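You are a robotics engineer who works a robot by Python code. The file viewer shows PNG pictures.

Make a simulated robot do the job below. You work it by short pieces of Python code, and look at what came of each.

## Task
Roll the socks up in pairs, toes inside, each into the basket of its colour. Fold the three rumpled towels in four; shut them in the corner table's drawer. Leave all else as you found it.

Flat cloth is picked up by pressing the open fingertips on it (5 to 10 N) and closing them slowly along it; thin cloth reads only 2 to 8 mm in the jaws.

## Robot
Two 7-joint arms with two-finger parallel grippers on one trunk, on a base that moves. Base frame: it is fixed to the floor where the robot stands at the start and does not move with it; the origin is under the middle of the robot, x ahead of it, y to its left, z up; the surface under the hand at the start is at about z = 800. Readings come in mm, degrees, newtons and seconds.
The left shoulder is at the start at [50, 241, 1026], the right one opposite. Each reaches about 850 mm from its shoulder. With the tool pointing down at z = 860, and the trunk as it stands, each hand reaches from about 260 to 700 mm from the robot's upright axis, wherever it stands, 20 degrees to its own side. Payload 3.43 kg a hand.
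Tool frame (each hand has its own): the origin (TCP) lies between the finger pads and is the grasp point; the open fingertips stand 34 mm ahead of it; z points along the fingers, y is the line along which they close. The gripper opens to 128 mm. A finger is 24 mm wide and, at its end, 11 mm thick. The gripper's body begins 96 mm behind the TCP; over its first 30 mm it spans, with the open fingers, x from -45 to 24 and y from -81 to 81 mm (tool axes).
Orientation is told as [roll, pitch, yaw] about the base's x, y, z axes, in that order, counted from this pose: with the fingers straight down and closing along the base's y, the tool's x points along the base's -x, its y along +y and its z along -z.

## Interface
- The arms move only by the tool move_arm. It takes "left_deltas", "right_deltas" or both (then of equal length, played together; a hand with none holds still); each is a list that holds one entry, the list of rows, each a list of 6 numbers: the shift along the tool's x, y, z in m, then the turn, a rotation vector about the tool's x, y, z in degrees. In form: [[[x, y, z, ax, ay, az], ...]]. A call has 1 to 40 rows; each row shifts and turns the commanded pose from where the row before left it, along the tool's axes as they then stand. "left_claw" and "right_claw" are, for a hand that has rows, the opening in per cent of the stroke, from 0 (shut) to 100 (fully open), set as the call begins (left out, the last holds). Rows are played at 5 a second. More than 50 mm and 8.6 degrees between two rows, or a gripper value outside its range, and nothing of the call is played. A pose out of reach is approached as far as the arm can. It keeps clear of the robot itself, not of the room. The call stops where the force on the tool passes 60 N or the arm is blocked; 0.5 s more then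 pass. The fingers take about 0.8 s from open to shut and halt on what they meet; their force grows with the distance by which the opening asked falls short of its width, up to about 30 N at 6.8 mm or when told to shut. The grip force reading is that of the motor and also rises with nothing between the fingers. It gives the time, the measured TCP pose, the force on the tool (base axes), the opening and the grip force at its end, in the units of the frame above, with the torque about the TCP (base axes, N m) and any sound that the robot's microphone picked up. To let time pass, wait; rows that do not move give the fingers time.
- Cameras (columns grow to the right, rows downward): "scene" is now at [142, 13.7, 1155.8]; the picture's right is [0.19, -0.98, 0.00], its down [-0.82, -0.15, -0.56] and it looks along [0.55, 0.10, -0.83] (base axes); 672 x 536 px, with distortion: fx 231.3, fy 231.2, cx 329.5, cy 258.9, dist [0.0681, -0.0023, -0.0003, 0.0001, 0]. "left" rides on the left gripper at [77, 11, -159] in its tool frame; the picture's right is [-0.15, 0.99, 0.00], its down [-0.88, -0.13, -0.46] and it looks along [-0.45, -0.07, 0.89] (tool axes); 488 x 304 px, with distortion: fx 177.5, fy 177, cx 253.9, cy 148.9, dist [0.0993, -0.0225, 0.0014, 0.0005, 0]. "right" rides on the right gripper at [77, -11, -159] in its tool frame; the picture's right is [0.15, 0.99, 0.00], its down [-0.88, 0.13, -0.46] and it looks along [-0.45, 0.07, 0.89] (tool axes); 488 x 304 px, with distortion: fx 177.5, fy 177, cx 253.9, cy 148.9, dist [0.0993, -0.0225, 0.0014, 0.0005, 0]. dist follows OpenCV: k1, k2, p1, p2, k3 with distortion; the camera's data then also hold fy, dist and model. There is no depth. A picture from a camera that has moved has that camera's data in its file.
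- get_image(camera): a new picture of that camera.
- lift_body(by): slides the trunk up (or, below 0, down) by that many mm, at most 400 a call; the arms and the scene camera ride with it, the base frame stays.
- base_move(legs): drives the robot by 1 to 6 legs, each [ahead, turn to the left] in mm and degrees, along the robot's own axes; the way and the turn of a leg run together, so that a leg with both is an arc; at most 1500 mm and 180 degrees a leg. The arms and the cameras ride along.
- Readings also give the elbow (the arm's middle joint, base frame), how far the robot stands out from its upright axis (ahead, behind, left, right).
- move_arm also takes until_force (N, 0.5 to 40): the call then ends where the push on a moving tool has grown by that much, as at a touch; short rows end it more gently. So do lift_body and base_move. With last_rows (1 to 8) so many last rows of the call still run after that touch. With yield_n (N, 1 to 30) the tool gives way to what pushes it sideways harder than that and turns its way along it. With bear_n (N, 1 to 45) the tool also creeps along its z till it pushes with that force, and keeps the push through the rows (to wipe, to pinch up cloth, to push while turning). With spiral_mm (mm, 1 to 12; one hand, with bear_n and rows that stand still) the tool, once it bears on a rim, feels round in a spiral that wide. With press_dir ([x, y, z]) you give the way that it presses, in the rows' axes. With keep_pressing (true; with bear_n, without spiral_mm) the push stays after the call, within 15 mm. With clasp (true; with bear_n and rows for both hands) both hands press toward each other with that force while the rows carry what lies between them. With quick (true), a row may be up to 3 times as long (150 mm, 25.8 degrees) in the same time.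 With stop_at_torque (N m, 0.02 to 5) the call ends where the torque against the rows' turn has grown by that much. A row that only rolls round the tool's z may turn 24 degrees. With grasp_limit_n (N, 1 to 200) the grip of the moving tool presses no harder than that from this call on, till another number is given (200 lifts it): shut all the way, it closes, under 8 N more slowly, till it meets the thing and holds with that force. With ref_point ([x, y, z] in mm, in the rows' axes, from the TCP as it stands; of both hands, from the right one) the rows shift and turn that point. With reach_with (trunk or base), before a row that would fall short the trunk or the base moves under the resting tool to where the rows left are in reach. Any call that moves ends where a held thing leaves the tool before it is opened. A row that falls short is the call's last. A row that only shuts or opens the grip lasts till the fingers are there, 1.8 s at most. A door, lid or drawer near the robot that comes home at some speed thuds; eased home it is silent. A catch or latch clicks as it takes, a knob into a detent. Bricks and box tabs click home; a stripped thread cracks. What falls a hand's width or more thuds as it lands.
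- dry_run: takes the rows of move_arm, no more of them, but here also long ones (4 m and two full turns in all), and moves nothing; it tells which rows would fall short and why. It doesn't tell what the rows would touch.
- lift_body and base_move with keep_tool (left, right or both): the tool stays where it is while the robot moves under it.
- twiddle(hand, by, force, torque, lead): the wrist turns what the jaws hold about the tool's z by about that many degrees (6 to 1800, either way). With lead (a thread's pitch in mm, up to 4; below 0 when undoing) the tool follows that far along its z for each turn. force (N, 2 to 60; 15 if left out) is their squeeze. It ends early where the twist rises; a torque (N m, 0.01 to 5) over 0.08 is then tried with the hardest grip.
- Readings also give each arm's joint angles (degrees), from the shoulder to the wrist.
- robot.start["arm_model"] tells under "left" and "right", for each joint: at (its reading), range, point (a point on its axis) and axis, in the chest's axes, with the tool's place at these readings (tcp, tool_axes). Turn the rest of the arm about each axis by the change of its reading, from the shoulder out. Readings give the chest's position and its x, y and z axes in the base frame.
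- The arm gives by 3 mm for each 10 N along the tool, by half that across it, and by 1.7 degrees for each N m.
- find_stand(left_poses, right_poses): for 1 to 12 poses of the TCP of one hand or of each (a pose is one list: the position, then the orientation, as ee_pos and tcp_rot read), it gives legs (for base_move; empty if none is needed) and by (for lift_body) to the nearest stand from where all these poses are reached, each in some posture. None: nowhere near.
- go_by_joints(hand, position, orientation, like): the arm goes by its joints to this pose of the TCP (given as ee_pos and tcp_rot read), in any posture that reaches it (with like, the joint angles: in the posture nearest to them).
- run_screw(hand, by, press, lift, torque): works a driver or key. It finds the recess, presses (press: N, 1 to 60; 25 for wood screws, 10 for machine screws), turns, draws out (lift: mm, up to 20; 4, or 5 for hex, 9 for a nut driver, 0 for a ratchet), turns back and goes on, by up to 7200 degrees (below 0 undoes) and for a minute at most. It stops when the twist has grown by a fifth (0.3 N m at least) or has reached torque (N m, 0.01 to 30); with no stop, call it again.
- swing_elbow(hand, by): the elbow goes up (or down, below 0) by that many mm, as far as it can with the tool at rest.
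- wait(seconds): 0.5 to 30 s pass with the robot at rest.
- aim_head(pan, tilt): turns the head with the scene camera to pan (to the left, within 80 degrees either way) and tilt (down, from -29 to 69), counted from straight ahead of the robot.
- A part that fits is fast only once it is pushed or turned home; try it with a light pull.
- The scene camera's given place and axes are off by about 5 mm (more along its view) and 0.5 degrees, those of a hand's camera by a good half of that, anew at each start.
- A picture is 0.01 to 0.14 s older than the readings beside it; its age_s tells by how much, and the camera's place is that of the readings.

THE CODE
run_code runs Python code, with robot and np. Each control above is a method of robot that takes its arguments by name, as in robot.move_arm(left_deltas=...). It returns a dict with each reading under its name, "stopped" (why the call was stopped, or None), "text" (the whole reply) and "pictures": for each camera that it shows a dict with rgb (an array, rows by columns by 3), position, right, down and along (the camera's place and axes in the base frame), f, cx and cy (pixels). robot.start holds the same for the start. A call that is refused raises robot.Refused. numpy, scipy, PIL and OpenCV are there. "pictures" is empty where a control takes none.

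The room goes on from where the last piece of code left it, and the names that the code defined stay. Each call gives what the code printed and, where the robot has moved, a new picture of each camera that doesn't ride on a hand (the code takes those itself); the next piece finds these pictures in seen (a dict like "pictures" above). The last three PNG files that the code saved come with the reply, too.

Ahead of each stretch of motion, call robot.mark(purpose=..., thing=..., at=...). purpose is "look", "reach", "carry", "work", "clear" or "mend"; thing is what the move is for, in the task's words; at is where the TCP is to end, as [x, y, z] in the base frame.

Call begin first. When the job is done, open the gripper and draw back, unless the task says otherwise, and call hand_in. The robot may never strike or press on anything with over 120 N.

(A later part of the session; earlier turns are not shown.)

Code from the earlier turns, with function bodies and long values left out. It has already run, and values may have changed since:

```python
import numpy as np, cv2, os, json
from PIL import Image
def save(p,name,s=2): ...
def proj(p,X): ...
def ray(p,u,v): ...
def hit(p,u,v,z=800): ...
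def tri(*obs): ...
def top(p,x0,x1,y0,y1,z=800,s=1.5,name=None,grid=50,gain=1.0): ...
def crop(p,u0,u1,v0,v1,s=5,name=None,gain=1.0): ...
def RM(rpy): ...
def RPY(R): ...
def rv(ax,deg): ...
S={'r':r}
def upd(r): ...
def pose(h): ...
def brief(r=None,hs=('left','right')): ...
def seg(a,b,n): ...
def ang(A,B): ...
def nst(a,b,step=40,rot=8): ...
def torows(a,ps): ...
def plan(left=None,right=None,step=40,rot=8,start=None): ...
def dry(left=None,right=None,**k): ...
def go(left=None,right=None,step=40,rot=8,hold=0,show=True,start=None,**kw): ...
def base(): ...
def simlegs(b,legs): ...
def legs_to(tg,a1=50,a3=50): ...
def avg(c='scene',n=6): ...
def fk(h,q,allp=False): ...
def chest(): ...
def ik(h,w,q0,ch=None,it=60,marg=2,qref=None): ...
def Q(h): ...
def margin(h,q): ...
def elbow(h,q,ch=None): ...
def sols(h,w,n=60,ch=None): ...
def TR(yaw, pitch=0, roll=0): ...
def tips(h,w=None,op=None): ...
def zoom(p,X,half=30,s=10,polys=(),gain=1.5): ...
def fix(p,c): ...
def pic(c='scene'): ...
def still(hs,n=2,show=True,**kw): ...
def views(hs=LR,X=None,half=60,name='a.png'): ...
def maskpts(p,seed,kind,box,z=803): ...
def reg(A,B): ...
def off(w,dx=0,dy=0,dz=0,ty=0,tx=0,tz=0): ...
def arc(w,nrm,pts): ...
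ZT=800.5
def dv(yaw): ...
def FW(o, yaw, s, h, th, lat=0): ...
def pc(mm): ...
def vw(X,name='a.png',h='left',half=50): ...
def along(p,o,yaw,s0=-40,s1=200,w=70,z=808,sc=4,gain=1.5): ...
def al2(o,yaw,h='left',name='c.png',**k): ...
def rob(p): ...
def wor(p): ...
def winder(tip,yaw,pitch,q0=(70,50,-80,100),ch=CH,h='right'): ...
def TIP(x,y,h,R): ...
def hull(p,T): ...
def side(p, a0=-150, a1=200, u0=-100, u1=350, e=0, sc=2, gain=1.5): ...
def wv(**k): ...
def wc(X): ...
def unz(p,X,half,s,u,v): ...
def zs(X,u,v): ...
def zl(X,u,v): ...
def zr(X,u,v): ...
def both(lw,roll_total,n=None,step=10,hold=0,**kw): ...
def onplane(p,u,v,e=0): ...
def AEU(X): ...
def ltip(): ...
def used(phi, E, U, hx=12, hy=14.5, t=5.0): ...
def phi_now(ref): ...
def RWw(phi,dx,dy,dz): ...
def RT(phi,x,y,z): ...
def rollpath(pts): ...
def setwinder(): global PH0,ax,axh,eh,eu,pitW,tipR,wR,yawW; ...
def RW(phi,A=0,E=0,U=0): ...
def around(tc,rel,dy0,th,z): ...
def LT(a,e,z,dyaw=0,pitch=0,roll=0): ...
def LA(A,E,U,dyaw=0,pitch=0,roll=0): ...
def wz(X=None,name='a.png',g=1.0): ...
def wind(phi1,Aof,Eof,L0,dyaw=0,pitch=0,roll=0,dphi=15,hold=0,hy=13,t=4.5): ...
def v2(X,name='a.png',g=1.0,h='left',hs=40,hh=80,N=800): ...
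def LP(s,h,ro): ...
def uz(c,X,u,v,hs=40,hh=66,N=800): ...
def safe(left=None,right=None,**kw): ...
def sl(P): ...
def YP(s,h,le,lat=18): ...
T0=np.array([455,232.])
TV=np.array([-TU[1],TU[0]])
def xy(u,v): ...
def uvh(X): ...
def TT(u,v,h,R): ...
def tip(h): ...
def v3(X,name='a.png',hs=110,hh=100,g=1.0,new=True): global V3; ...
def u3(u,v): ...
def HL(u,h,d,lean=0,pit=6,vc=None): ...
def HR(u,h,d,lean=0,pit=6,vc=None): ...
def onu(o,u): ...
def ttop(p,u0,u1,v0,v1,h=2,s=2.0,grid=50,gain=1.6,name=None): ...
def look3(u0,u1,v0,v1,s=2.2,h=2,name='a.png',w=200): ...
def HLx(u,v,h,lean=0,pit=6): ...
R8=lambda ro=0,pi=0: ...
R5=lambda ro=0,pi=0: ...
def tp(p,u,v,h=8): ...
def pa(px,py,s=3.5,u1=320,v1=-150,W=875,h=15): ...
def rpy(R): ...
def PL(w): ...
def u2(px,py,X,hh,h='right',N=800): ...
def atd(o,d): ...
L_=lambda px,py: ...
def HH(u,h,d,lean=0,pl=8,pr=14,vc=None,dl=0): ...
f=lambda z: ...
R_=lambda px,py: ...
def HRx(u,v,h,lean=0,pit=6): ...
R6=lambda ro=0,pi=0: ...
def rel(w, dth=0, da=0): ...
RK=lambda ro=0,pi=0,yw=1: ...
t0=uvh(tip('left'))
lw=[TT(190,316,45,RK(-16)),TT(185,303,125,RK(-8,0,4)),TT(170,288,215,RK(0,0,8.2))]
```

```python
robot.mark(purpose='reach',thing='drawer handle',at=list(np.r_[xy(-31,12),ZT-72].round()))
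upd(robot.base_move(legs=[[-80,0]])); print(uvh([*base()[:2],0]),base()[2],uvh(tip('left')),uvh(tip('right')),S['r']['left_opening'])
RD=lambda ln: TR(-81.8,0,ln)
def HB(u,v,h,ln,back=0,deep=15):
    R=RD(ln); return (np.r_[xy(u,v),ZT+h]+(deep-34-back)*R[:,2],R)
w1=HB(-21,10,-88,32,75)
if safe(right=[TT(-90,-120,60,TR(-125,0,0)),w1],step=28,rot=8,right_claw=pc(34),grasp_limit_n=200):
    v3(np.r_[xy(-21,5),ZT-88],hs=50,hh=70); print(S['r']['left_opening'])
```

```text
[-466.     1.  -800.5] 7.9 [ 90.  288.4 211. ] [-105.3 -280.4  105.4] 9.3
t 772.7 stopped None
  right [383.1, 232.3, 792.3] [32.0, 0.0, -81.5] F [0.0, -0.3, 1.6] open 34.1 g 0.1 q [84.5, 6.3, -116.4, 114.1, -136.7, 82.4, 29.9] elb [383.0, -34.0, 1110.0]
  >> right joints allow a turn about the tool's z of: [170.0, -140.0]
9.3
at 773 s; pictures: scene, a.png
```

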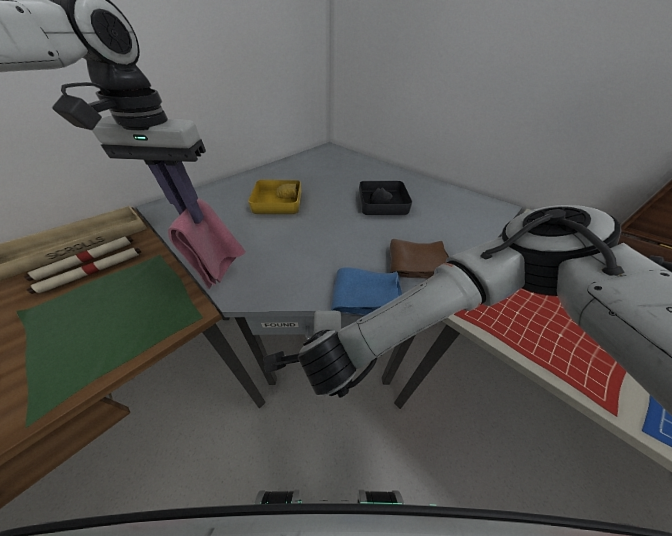

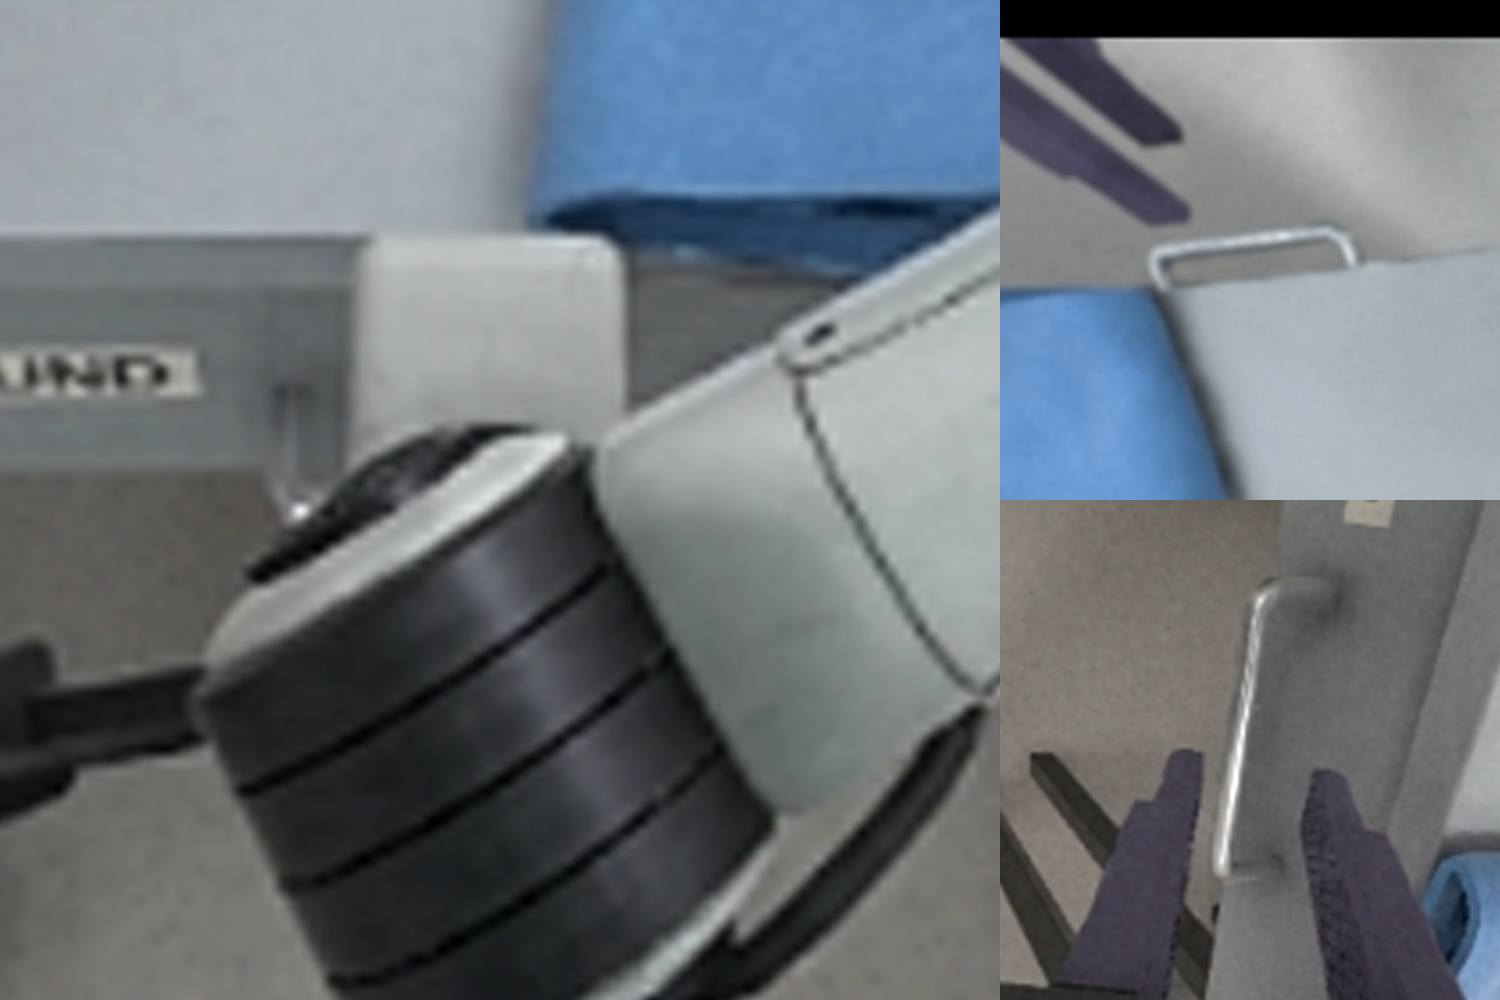

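```python
for nm,o in {'HL':[(1340,234),(1262,591)],'HL3':[(1340,234),(1262,591),(298,515)],'HR':[(1157,252),(1222,872)]}.items():
    a,e=tri(*[u3(*x) for x in o]); print(nm,uvh(a),e)
print(uvh(tri(u3(1325,600),u3(290,393))[0]))
```

```text
HL [-23.2  64.7 -92.3] [1.2, 1.2]
HL3 [-21.9  62.7 -94.4] [1.0, 2.9, 3.0]
HR [-25.3 -54.  -89.5] [1.0, 1.0]
[  21.7   64.5 -109.4]
at 773 s; pictures: none, as the robot has not moved
```

```python
safe(right=[HB(-23,8,-92,32,25),HB(-23,8,-92,32)],step=[20,12],right_claw=pc(30),show=False)
still(['right'],3,right_claw=0,grasp_limit_n=16)
robot.mark(purpose='work',thing='drawer: pull it open',at=list(HB(-263,8,-92,3)[0].round()))
go(right=[HB(-43,8,-92,31)],step=5,until_force=22)
print(uvh(tip('right')),S['r']['left_opening'])
```

```text
t 776.6 stopped None
  right [420.1, 234.6, 723.9] [31.7, -0.3, -81.6] F [-2.3, 0.4, 1.7] open 12.1 g 15.0 q [77.9, 5.7, -121.0, 100.7, -142.3, 72.9, 26.0] elb [376.0, -32.0, 1073.0]
  >> right joints allow a turn about the tool's z of: [170.0, -220.0]
t 777.8 stopped None
  right [402.2, 231.9, 724.0] [31.5, -0.1, -81.6] F [2.4, 1.9, 2.1] open 11.8 g 15.1 q [77.2, 5.6, -121.3, 103.6, -143.4, 75.2, 28.3] elb [375.0, -32.0, 1070.0]
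  >> right joints allow a turn about the tool's z of: [170.0, -220.0]
[ -34.5    7.4 -105.5] 9.3
at 778 s; pictures: scene
```

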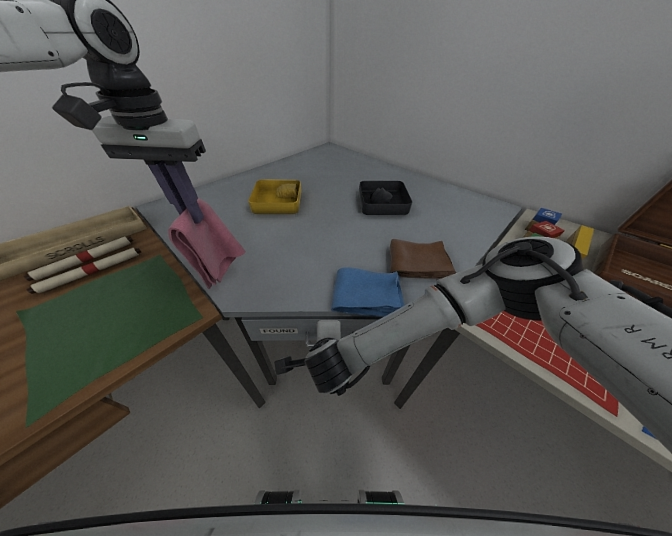

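```python
print(robot.dry_run(**plan(right=[HB(-183,8,-92,12),HB(-273,8,-92,0)],step=50))['text'])
safe(right=[HB(-183,8,-92,12)],step=16)
for cc in('scene','left','right'): S[cc]=avg(cc,3)
save(S['left'],'a.png',3); save(S['right'],'b.png',3)
```

```text
every row is in reach
t 780.0 stopped None
  right [268.9, 212.8, 728.5] [12.0, -0.4, -82.0] F [3.3, -6.7, 0.9] open 12.1 g 15.6 q [74.5, 5.9, -116.6, 115.6, -127.9, 79.0, 30.3] elb [372.0, -33.0, 1057.0]
  >> right joints allow a turn about the tool's z of: [180.0, -160.0]
at 780 s; pictures: scene, a.png, b.png
```

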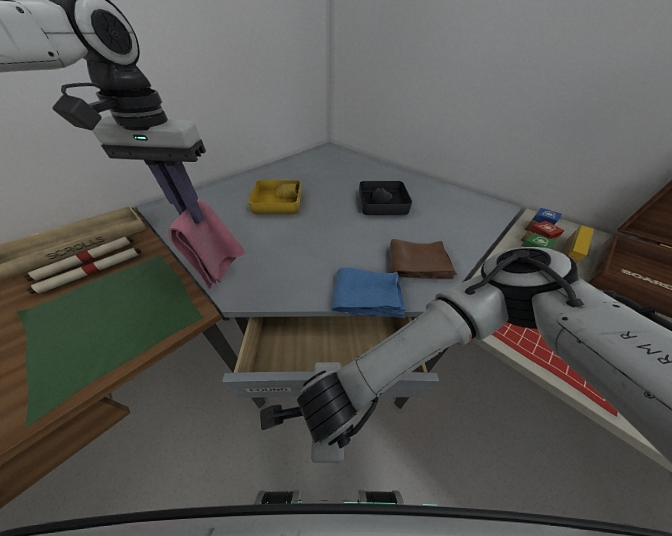

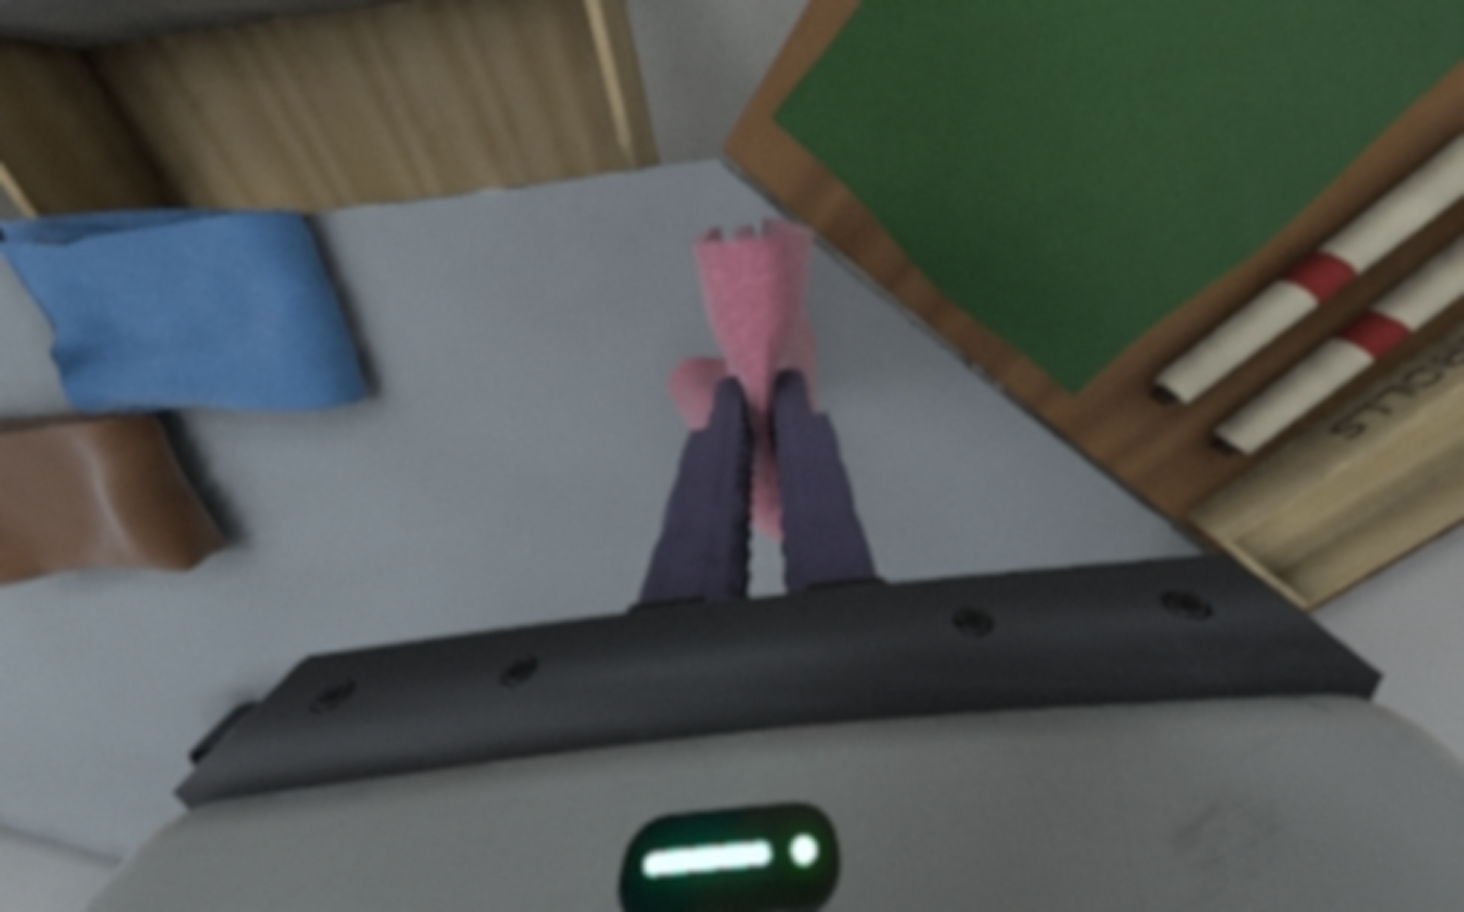

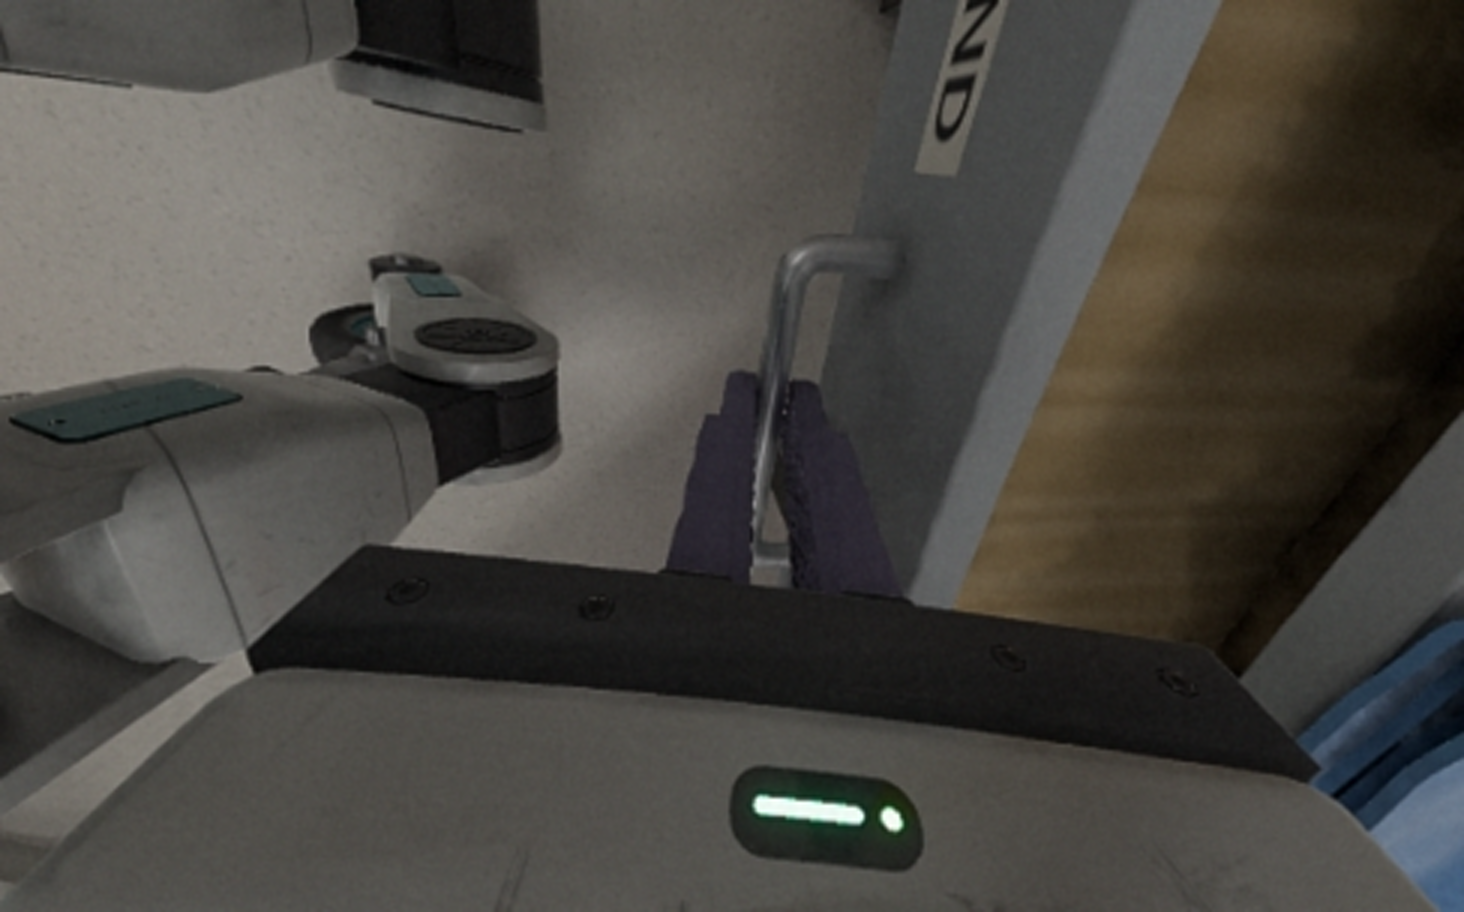

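```python
v3(np.r_[xy(-50,0),ZT-100],hs=120,hh=150,g=0.8)
print(uvh(tip('right')))
```

```text
[-179.9    7.3 -105.3]
at 780 s; pictures: a.png
```

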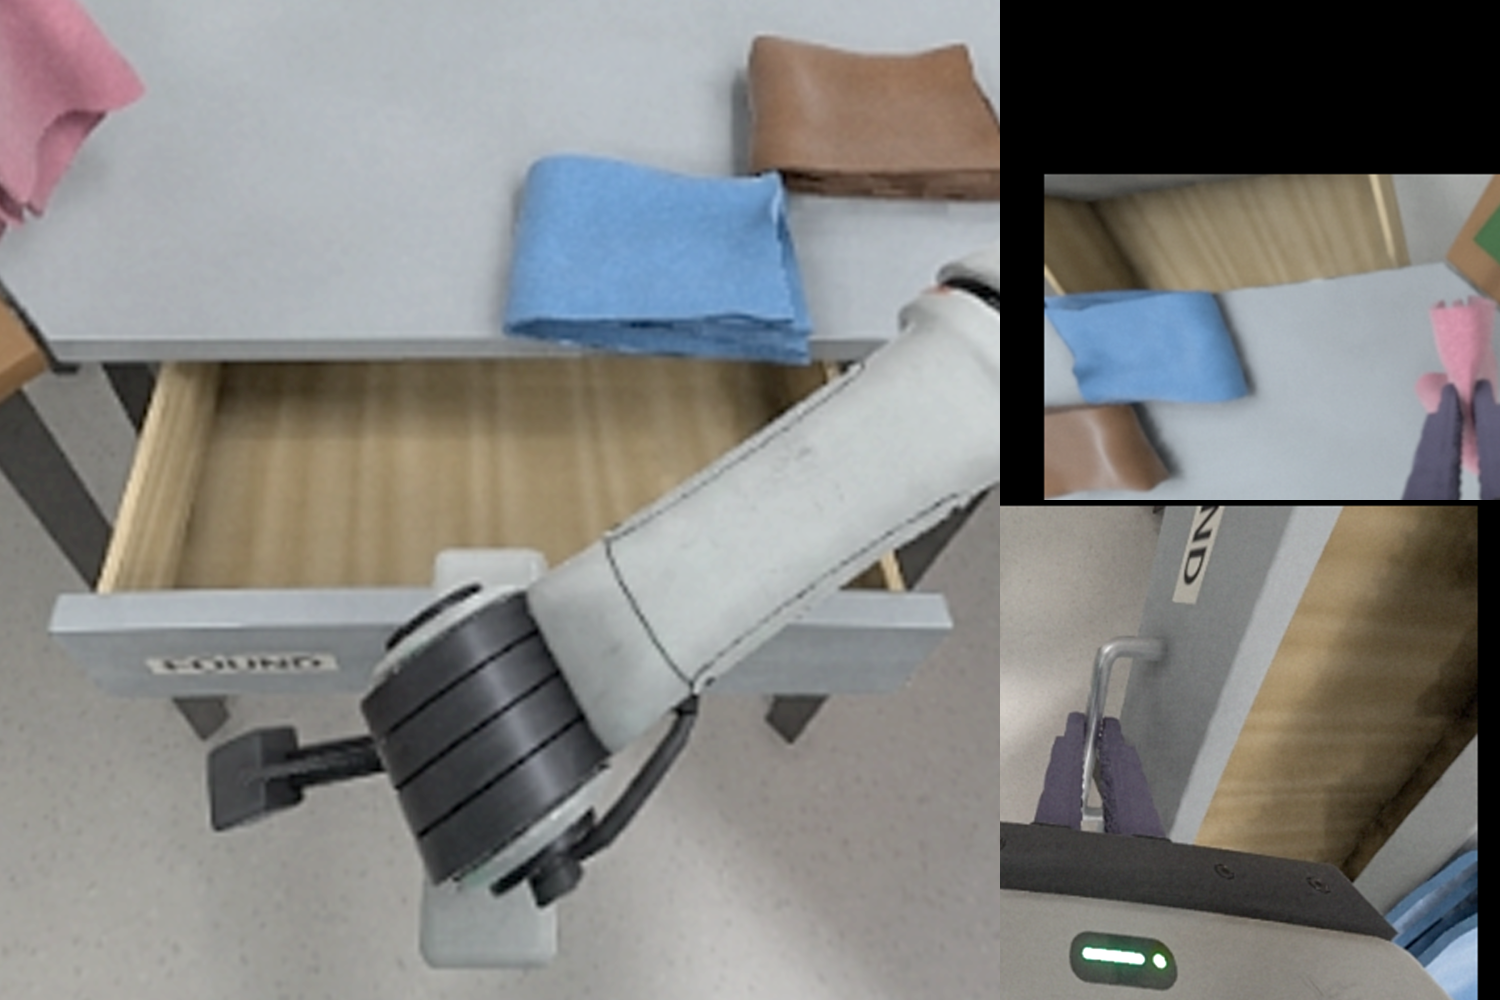

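```python
def onv(o,v):
    p,a,b=o; dd=ray(p,a,b); t=(v-(p['position'][:2]-T0)@TV)/(dd[:2]@TV); return uvh(p['position']+t*dd)
for h in(-140,-150,-160):
    print(h,'back',uvh(hit(*u3(1400,800),ZT+h)),'floorL',uvh(hit(*u3(172,588),ZT+h)),uvh(hit(*u3(220,365),ZT+h)),'floorR(leftcam)',uvh(hit(*u3(1090,202),ZT+h)),uvh(hit(*u3(1140,290),ZT+h)))
for h in(-25,-35,-45):
    print(h,'wallL',uvh(hit(*u3(110,590),ZT+h)),uvh(hit(*u3(1385,200),ZT+h)),'wallR',uvh(hit(*u3(895,585),ZT+h)),uvh(hit(*u3(1052,280),ZT+h)),'front top',uvh(hit(*u3(300,592),ZT+h)),uvh(hit(*u3(300,628),ZT+h)),uvh(hit(*u3(1270,670),ZT+h)),uvh(hit(*u3(1240,660),ZT+h)))
```

```text
-140 back [ 215.2  -77.4 -140. ] floorL [ -83.9  203.7 -140. ] [  70.8  206.8 -140. ] floorR(leftcam) [-131.6 -208.6 -140. ] [ -20.4 -213.6 -140. ]
-150 back [ 235.4  -84.8 -150. ] floorL [ -80.3  206.9 -150. ] [  76.8  210.  -150. ] floorR(leftcam) [-134.3 -217.9 -150. ] [ -21. -223. -150.]
-160 back [ 255.6  -92.2 -160. ] floorL [ -76.7  210.  -160. ] [  82.9  213.1 -160. ] floorR(leftcam) [-137.  -227.3 -160. ] [ -21.6 -232.4 -160. ]
-25 wallL [-125.7  198.3  -25. ] [-67.2 216.5 -25. ] wallR [-123.4 -198.4  -25. ] [ -35.7 -198.   -25. ] front top [-128.3  102.7  -25. ] [-144.9  100.2  -25. ] [-133.    70.6  -25. ] [-147.7   73.1  -25. ]
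-35 wallL [-122.1  202.1  -35. ] [-69.1 214.6 -35. ] wallR [-119.8 -202.3  -35. ] [ -36.8 -209.6  -35. ] front top [-124.8  104.6  -35. ] [-141.6  102.1  -35. ] [-123.7   69.1  -35. ] [-139.8   71.9  -35. ]
-45 wallL [-118.5  205.8  -45. ] [-71.  212.7 -45. ] wallR [-116.1 -206.3  -45. ] [ -38.  -221.1  -45. ] front top [-121.2  106.5  -45. ] [-138.4  103.9  -45. ] [-114.5   67.7  -45. ] [-132.    70.8  -45. ]
at 780 s; pictures: none, as the robot has not moved
```

```python
r=go(right=[HB(-262,7,-92,2)],step=10,until_force=15)
print(uvh(tip('right')),S['r']['left_opening'])
```

```text
t 783.6 stopped None
  right [193.9, 202.2, 728.9] [1.9, 0.1, -81.7] F [3.1, -4.8, 2.1] open 12.1 g 15.0 q [70.8, 5.1, -115.7, 120.3, -122.6, 78.8, 33.1] elb [365.0, -30.0, 1038.0]
  >> right joints allow a turn about the tool's z of: [180.0, -20.0]
[-261.6    7.8 -105.6] 9.3
at 784 s; pictures: scene
```

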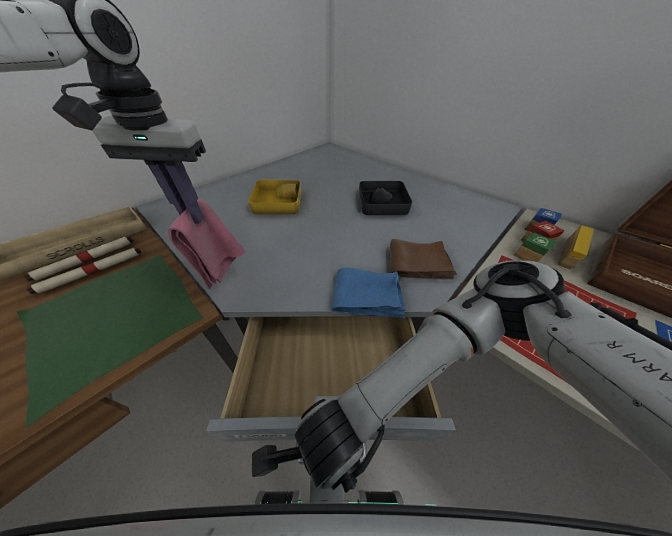

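```python
robot.mark(purpose='clear',thing='drawer handle',at=list(TT(-258,0,10,TR(-81.8))[0].round()))
still(['right'],2,right_claw=pc(32),grasp_limit_n=200,show=False)
safe(right=[HB(-262,7,-60,2),TT(-255,0,5,TR(-84))],step=[16,25],show=False)
RB=lambda ro=0,pi=-10,yw=-174: TR(yw,pi,ro)
lw=[TT(60,270,212,R8()),TT(-50,170,200,R8(-3)),TT(-108,10,130,R8(-8)),TT(-110,-118,55,R8(-10))]
rw=[TT(-200,-110,80,TR(-110,0,0)),TT(-60,-260,120,TR(-145,-3,0)),TT(60,-270,120,RB(2,-8)),TT(110,-250,110,RB(4))]
lp=[TT(-110,v,h,R8(ro)) for v,h,ro in[(-110,18,-11),(-80,5,-13),(-35,-20,-15),(15,-62,-17),(48,-100,-19),(62,-123,-19)]]
print(robot.dry_run(**plan(left=lw+lp,right=rw,step=70,rot=14))['text'])
robot.mark(purpose='carry',thing='pink towel into the drawer',at=list(lp[-1][0].round()))
if safe(left=lw,right=rw,step=[25,28,26,20],rot=8,hold=2):
    v3(np.r_[xy(-110,-80),ZT-70],hs=90,hh=100)
```

```text
NOT MOVED: right hand would fall short: row 1, 2, 3 (row 1: the arm would meet the robot's body; short by 5.0 mm and 0.0 degrees; another posture of the arm reaches the last pose; with reach_with the robot looks for a place from which the rows are in reach)
every row is in reach
t 792.1 stopped None
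  left [362.2, 105.1, 888.2] [-9.6, 0.0, 8.0] F [-0.5, 0.4, 2.2] open 9.6 g 22.0 q [107.7, -4.1, -111.8, 94.5, 107.1, -57.1, 91.6] elb [306.0, 418.0, 1234.0]
  right [593.0, -1.7, 938.9] [3.7, 9.8, -174.4] F [-0.7, -0.3, 0.7] open 31.9 g 0.0 q [93.6, 40.7, -91.3, 83.6, -96.9, 87.1, 45.9] elb [348.0, -211.0, 1163.0]
  >> left joints allow a turn about the tool's z of: [260.0, -90.0] | right joints allow a turn about the tool's z of: [120.0, -210.0]
at 793 s; pictures: scene, a.png
```

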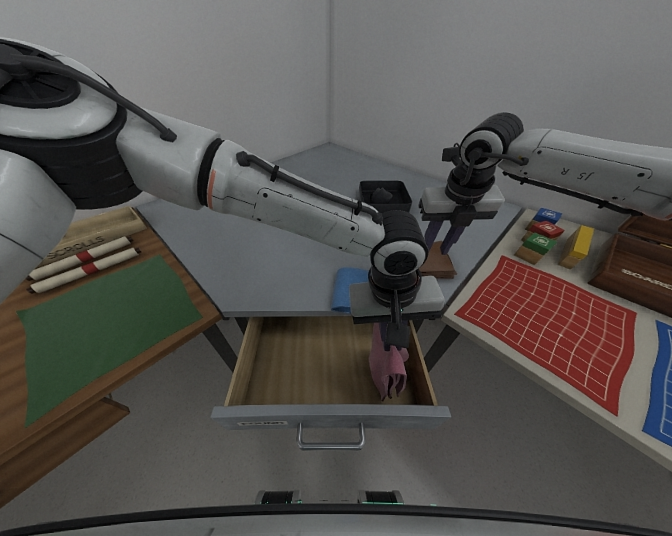

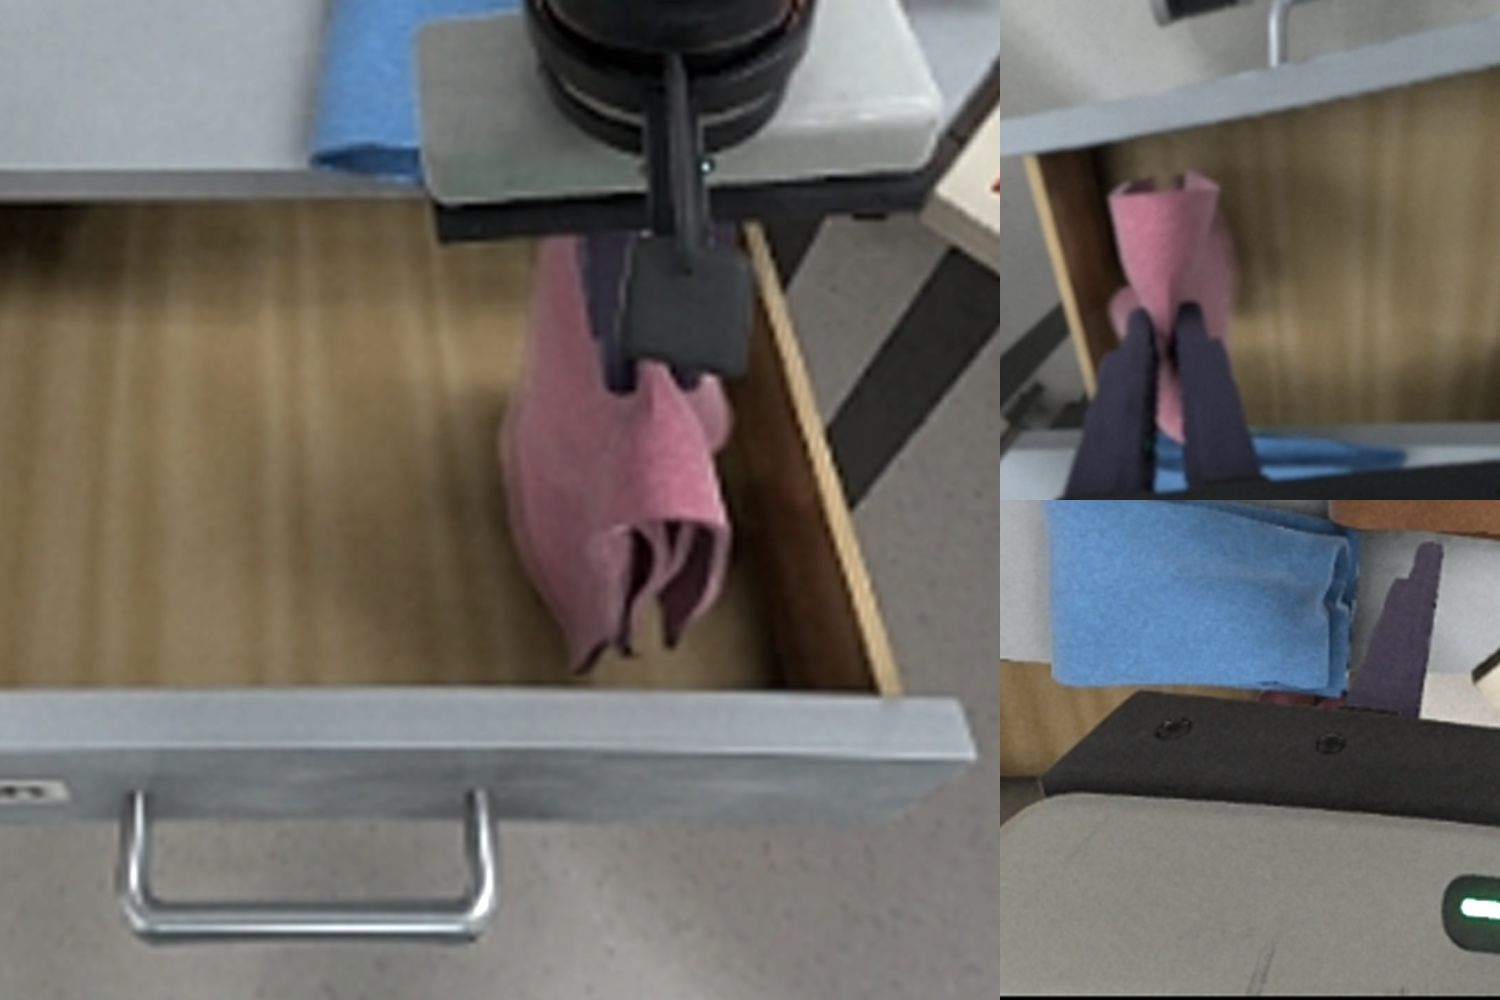

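```python
print('front inner',uvh(hit(*u3(300,690),ZT-35)),'outer',uvh(hit(*u3(300,745),ZT-35)),'leftcam',uvh(hit(*u3(1250,108),ZT-35)))
print('bar',uvh(hit(*u3(300,920),ZT-92)))
print('wallR',uvh(hit(*u3(850,580),ZT-35)),uvh(tip('left')))
for o in [[(580,670),(1222,185)],[(675,645),(1112,190)]]: print(uvh(tri(*[u3(*x) for x in o])[0]))
print(S['r']['text'][-400:])
```

```text
front inner [-183.9    4.   -35. ] outer [-199.8    4.1  -35. ] leftcam [-192.9  -76.5  -35. ]
bar [-237.2    4.1  -92. ]
wallR [-146.9 -199.8  -35. ] [-110.  -118.    54.2]
[-154.8 -104.4 -108.1]
[-169.9 -139.3  -15.4]
oints allow a turn about the tool's z of: [260.0, -90.0]
right joints allow a turn about the tool's z of: [120.0, -210.0]
trunk travel left (down, up): [-320.0, 81.0]
robot x, y, heading: [-6.8, 166.5, 7.9]
stands out: [640.0, 280.0, 300.0, 490.0]
chest position: [-7.6, 170.6, 1147.7]
chest axes: [[0.99, 0.1413, 0.0001], [-0.1413, 0.99, -0.0001], [-0.0001, 0.0001, 1.0]]
head pan, tilt: [0.0, 45.0]
at 793 s; pictures: none, as the robot has not moved
```

```python
lp=[TT(-101,v,h,R8(ro)) for v,h,ro in[(-112,24,-11),(-80,8,-13),(-35,-18,-15),(15,-60,-17),(48,-98,-19),(62,-118,-19)]]
safe(left=lp[:3],step=[12,12,14],hold=1)
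v3(np.r_[xy(-100,-50),ZT-100],hs=60,hh=70)
```

```text
t 795.9 stopped None
  left [358.6, 191.1, 815.4] [-15.2, -0.1, 8.4] F [-0.3, -0.1, 3.0] open 9.6 g 21.9 q [103.3, 10.5, -124.0, 107.5, 93.4, -41.2, 92.6] elb [301.0, 499.0, 1208.0]
  >> left joints allow a turn about the tool's z of: [260.0, -80.0]
at 796 s; pictures: scene, a.png
```

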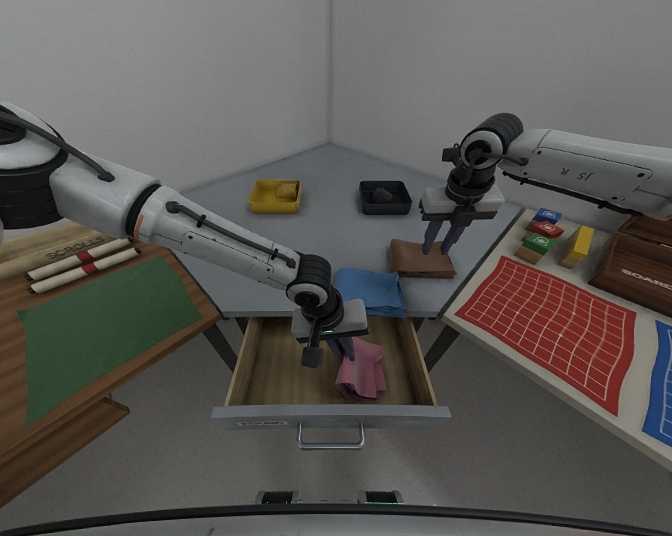

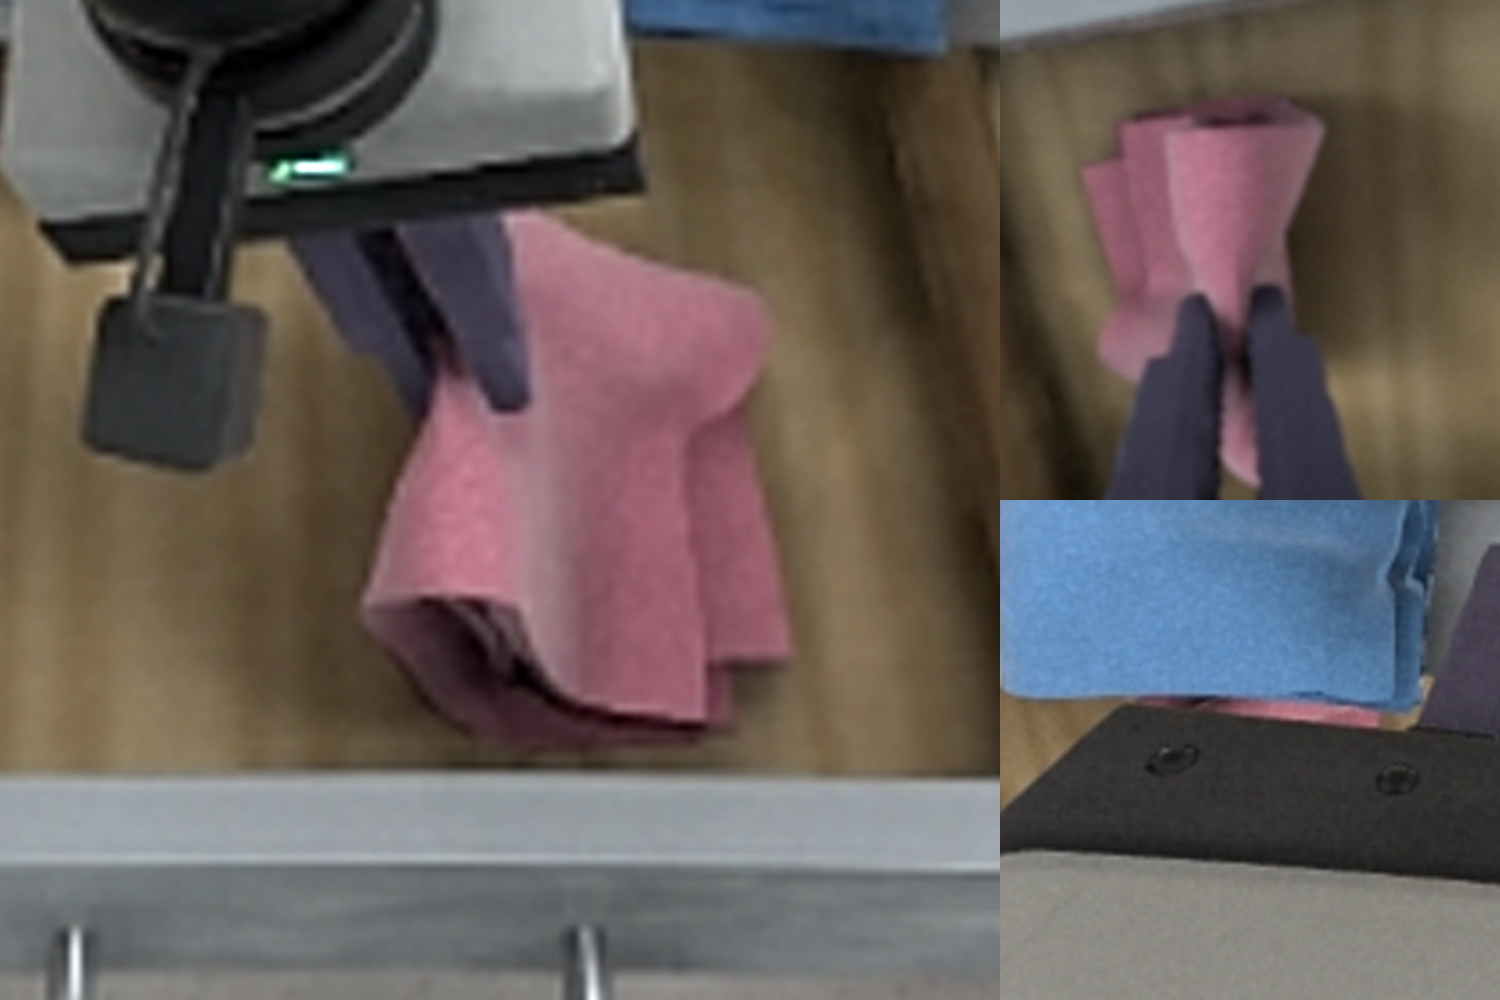

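```python
print(uvh(tri(u3(792,658),u3(1085,167))[0]),uvh(tri(u3(703,722),u3(1120,125))[0]))
safe(left=lp[3:],step=[14,13,9],hold=1)
v3(np.r_[xy(-100,0),ZT-120],hs=60,hh=80)
```

```text
[-138.9 -127.7 -109.9] [-156.9  -98.7  -96. ]
t 798.9 stopped None
  left [345.0, 288.8, 717.7] [-20.0, -0.2, 8.1] F [-1.1, -0.5, 11.6] open 9.9 g 23.0 q [85.3, 31.2, -126.1, 108.2, 74.7, -35.5, 81.8] elb [256.0, 600.0, 1115.0]
  >> left joints allow a turn about the tool's z of: [260.0, -100.0]
at 799 s; pictures: scene, a.png
```

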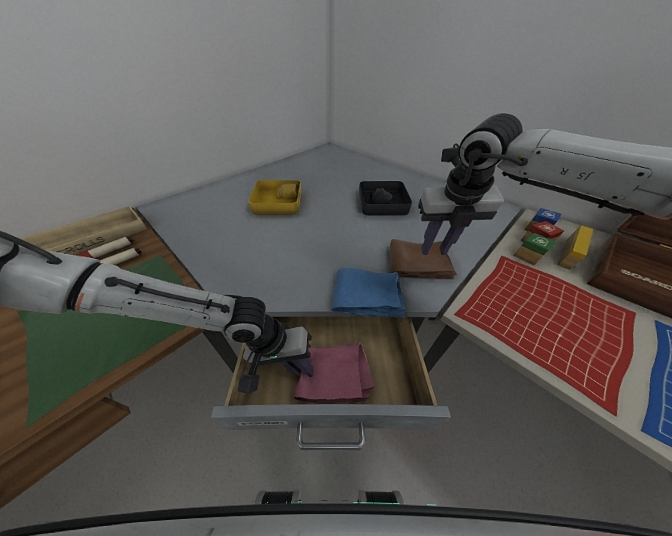

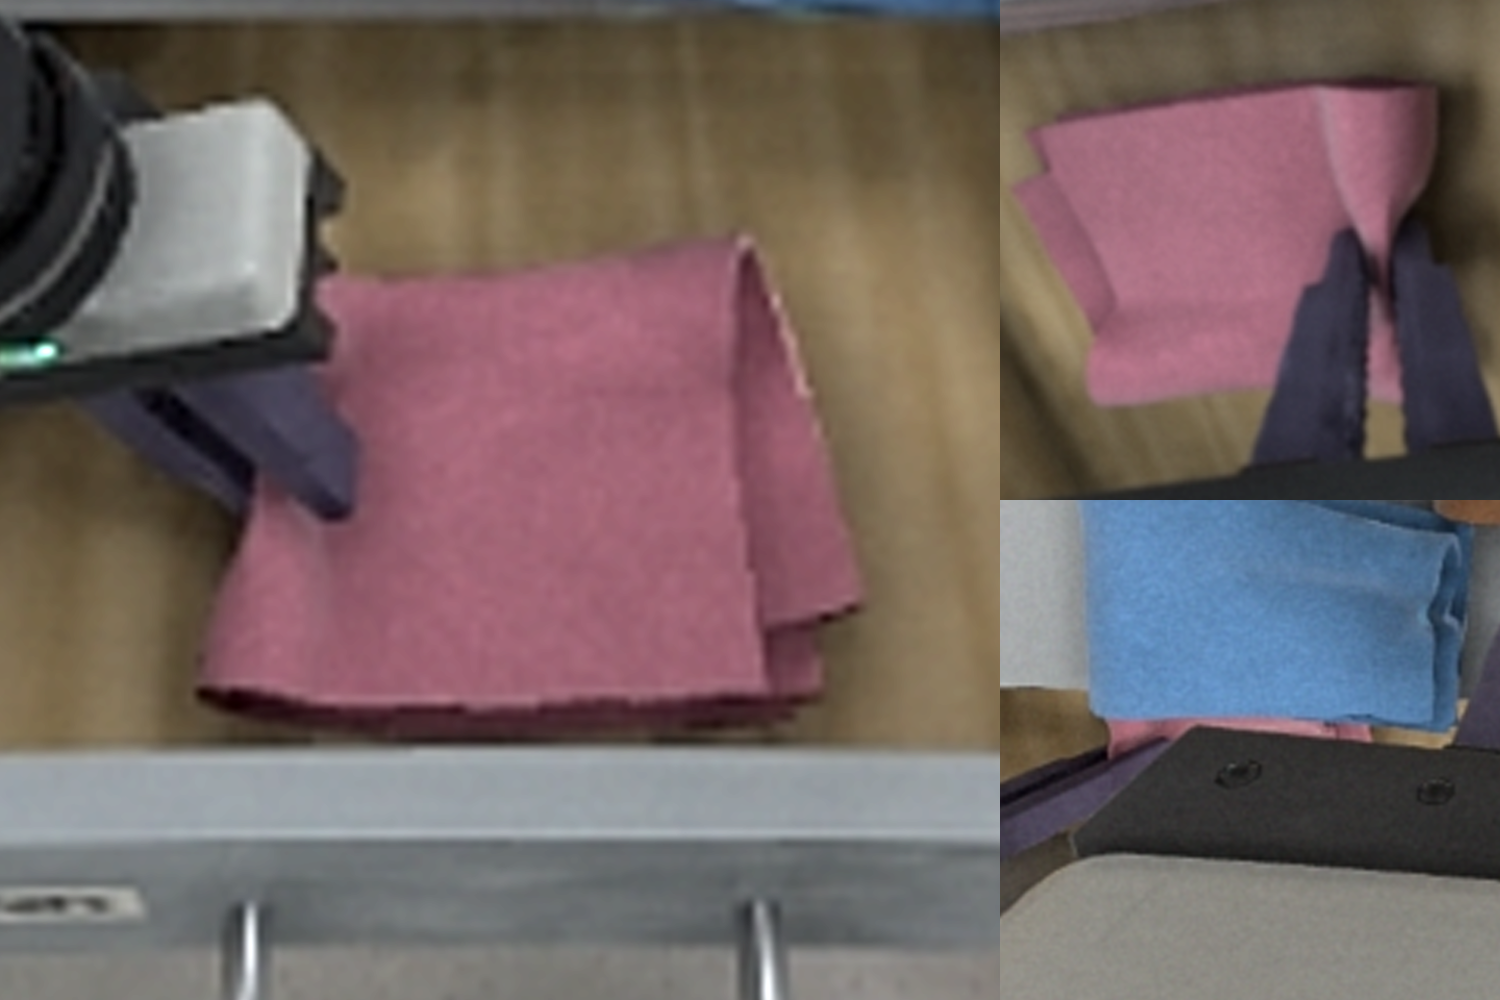

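```python
robot.mark(purpose='clear',thing='pink towel, in the drawer',at=list(TT(-101,80,10,R8(-10))[0].round()))
go(left=[TT(-101,64,-104,R8(-19))],step=11,show=False)
go(left=[TT(-101,76,-100,R8(-17))],step=5,left_claw=pc(52),grasp_limit_n=200,hold=1,show=False)
safe(left=[TT(-101,84,-70,R8(-14)),TT(-95,120,60,R8(-6))],step=[12,30])
for cc in('scene','left'): S[cc]=avg(cc,4)
Image.fromarray(np.hstack([ttop(S['scene'],-200,0,-140,140,-112,3.2,grid=25,gain=1.9),ttop(S['left'],-200,0,-140,140,-112,3.2,grid=25,gain=1.6)])).save('a.png')
```

```text
t 802.9 stopped None
  left [343.9, 340.2, 894.8] [-5.9, 0.2, 8.2] F [-2.5, -1.6, 1.5] open 51.8 g 0.0 q [112.4, 36.6, -119.0, 120.5, 100.1, -62.5, 77.1] elb [225.0, 620.0, 1238.0]
  >> left joints allow a turn about the tool's z of: [250.0, -110.0]
at 803 s; pictures: scene, a.png
```

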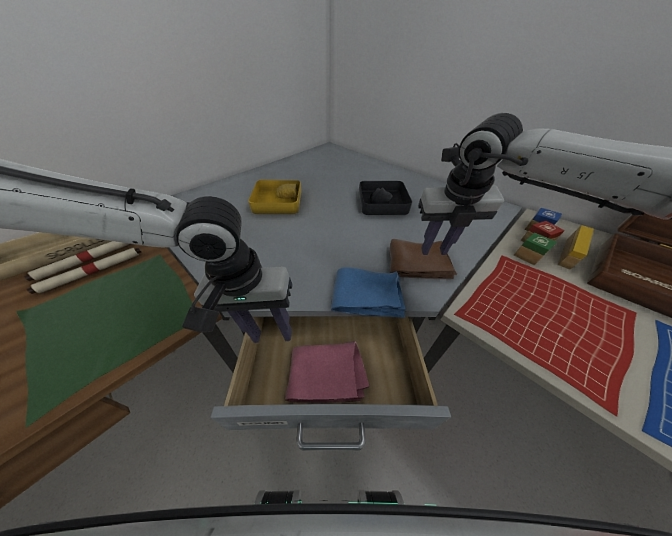

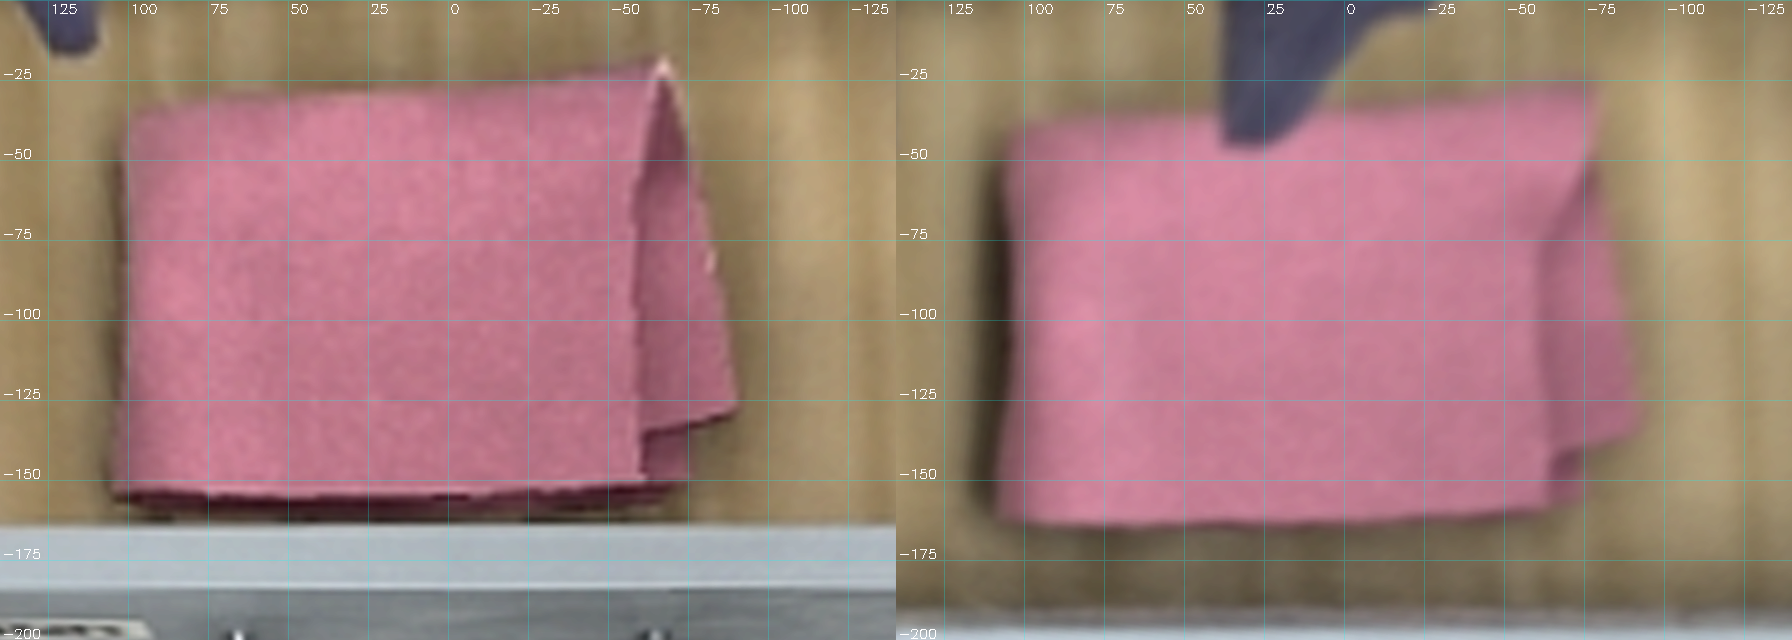

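```python
RB=lambda ro=0,pi=-9,yw=-175: TR(yw,pi,ro)
robot.mark(purpose='reach',thing='brown towel, its spine',at=list(TT(172,-182,8,RB(12))[0].round()))
print(robot.dry_run(**plan(right=[TT(172,-182,55,RB(11)),TT(172,-182,6,RB(12)),TT(172,-194,8,RB(19))],step=70,rot=14))['text'])
if safe(left=[TT(-70,230,110,R8(-6))],right=[TT(168,-184,58,RB(11))],step=22,right_claw=pc(52),grasp_limit_n=26):
    for cc in('scene','right'): S[cc]=avg(cc,4)
    Image.fromarray(np.hstack([ttop(S['right'],70,280,-380,-110,10,3.3,grid=25,gain=1.5),ttop(S['scene'],70,280,-380,-110,10,3.3,grid=25)])).save('a.png')
```

```text
every row is in reach
t 804.5 stopped None
  left [352.8, 453.5, 943.9] [-6.0, 0.2, 8.2] F [0.1, -1.3, 1.8] open 51.8 g 0.1 q [119.4, 56.2, -119.4, 117.9, 105.8, -74.0, 55.6] elb [139.0, 685.0, 1232.0]
  right [641.9, 79.5, 891.1] [11.0, 9.0, -175.1] F [0.3, -1.0, 0.2] open 51.8 g 0.0 q [89.8, 16.4, -96.1, 56.0, -100.9, 85.9, 44.7] elb [386.0, -86.0, 1146.0]
  >> left joints allow a turn about the tool's z of: [230.0, -120.0] | right joints allow a turn about the tool's z of: [130.0, -210.0]
at 804 s; pictures: scene, a.png
```

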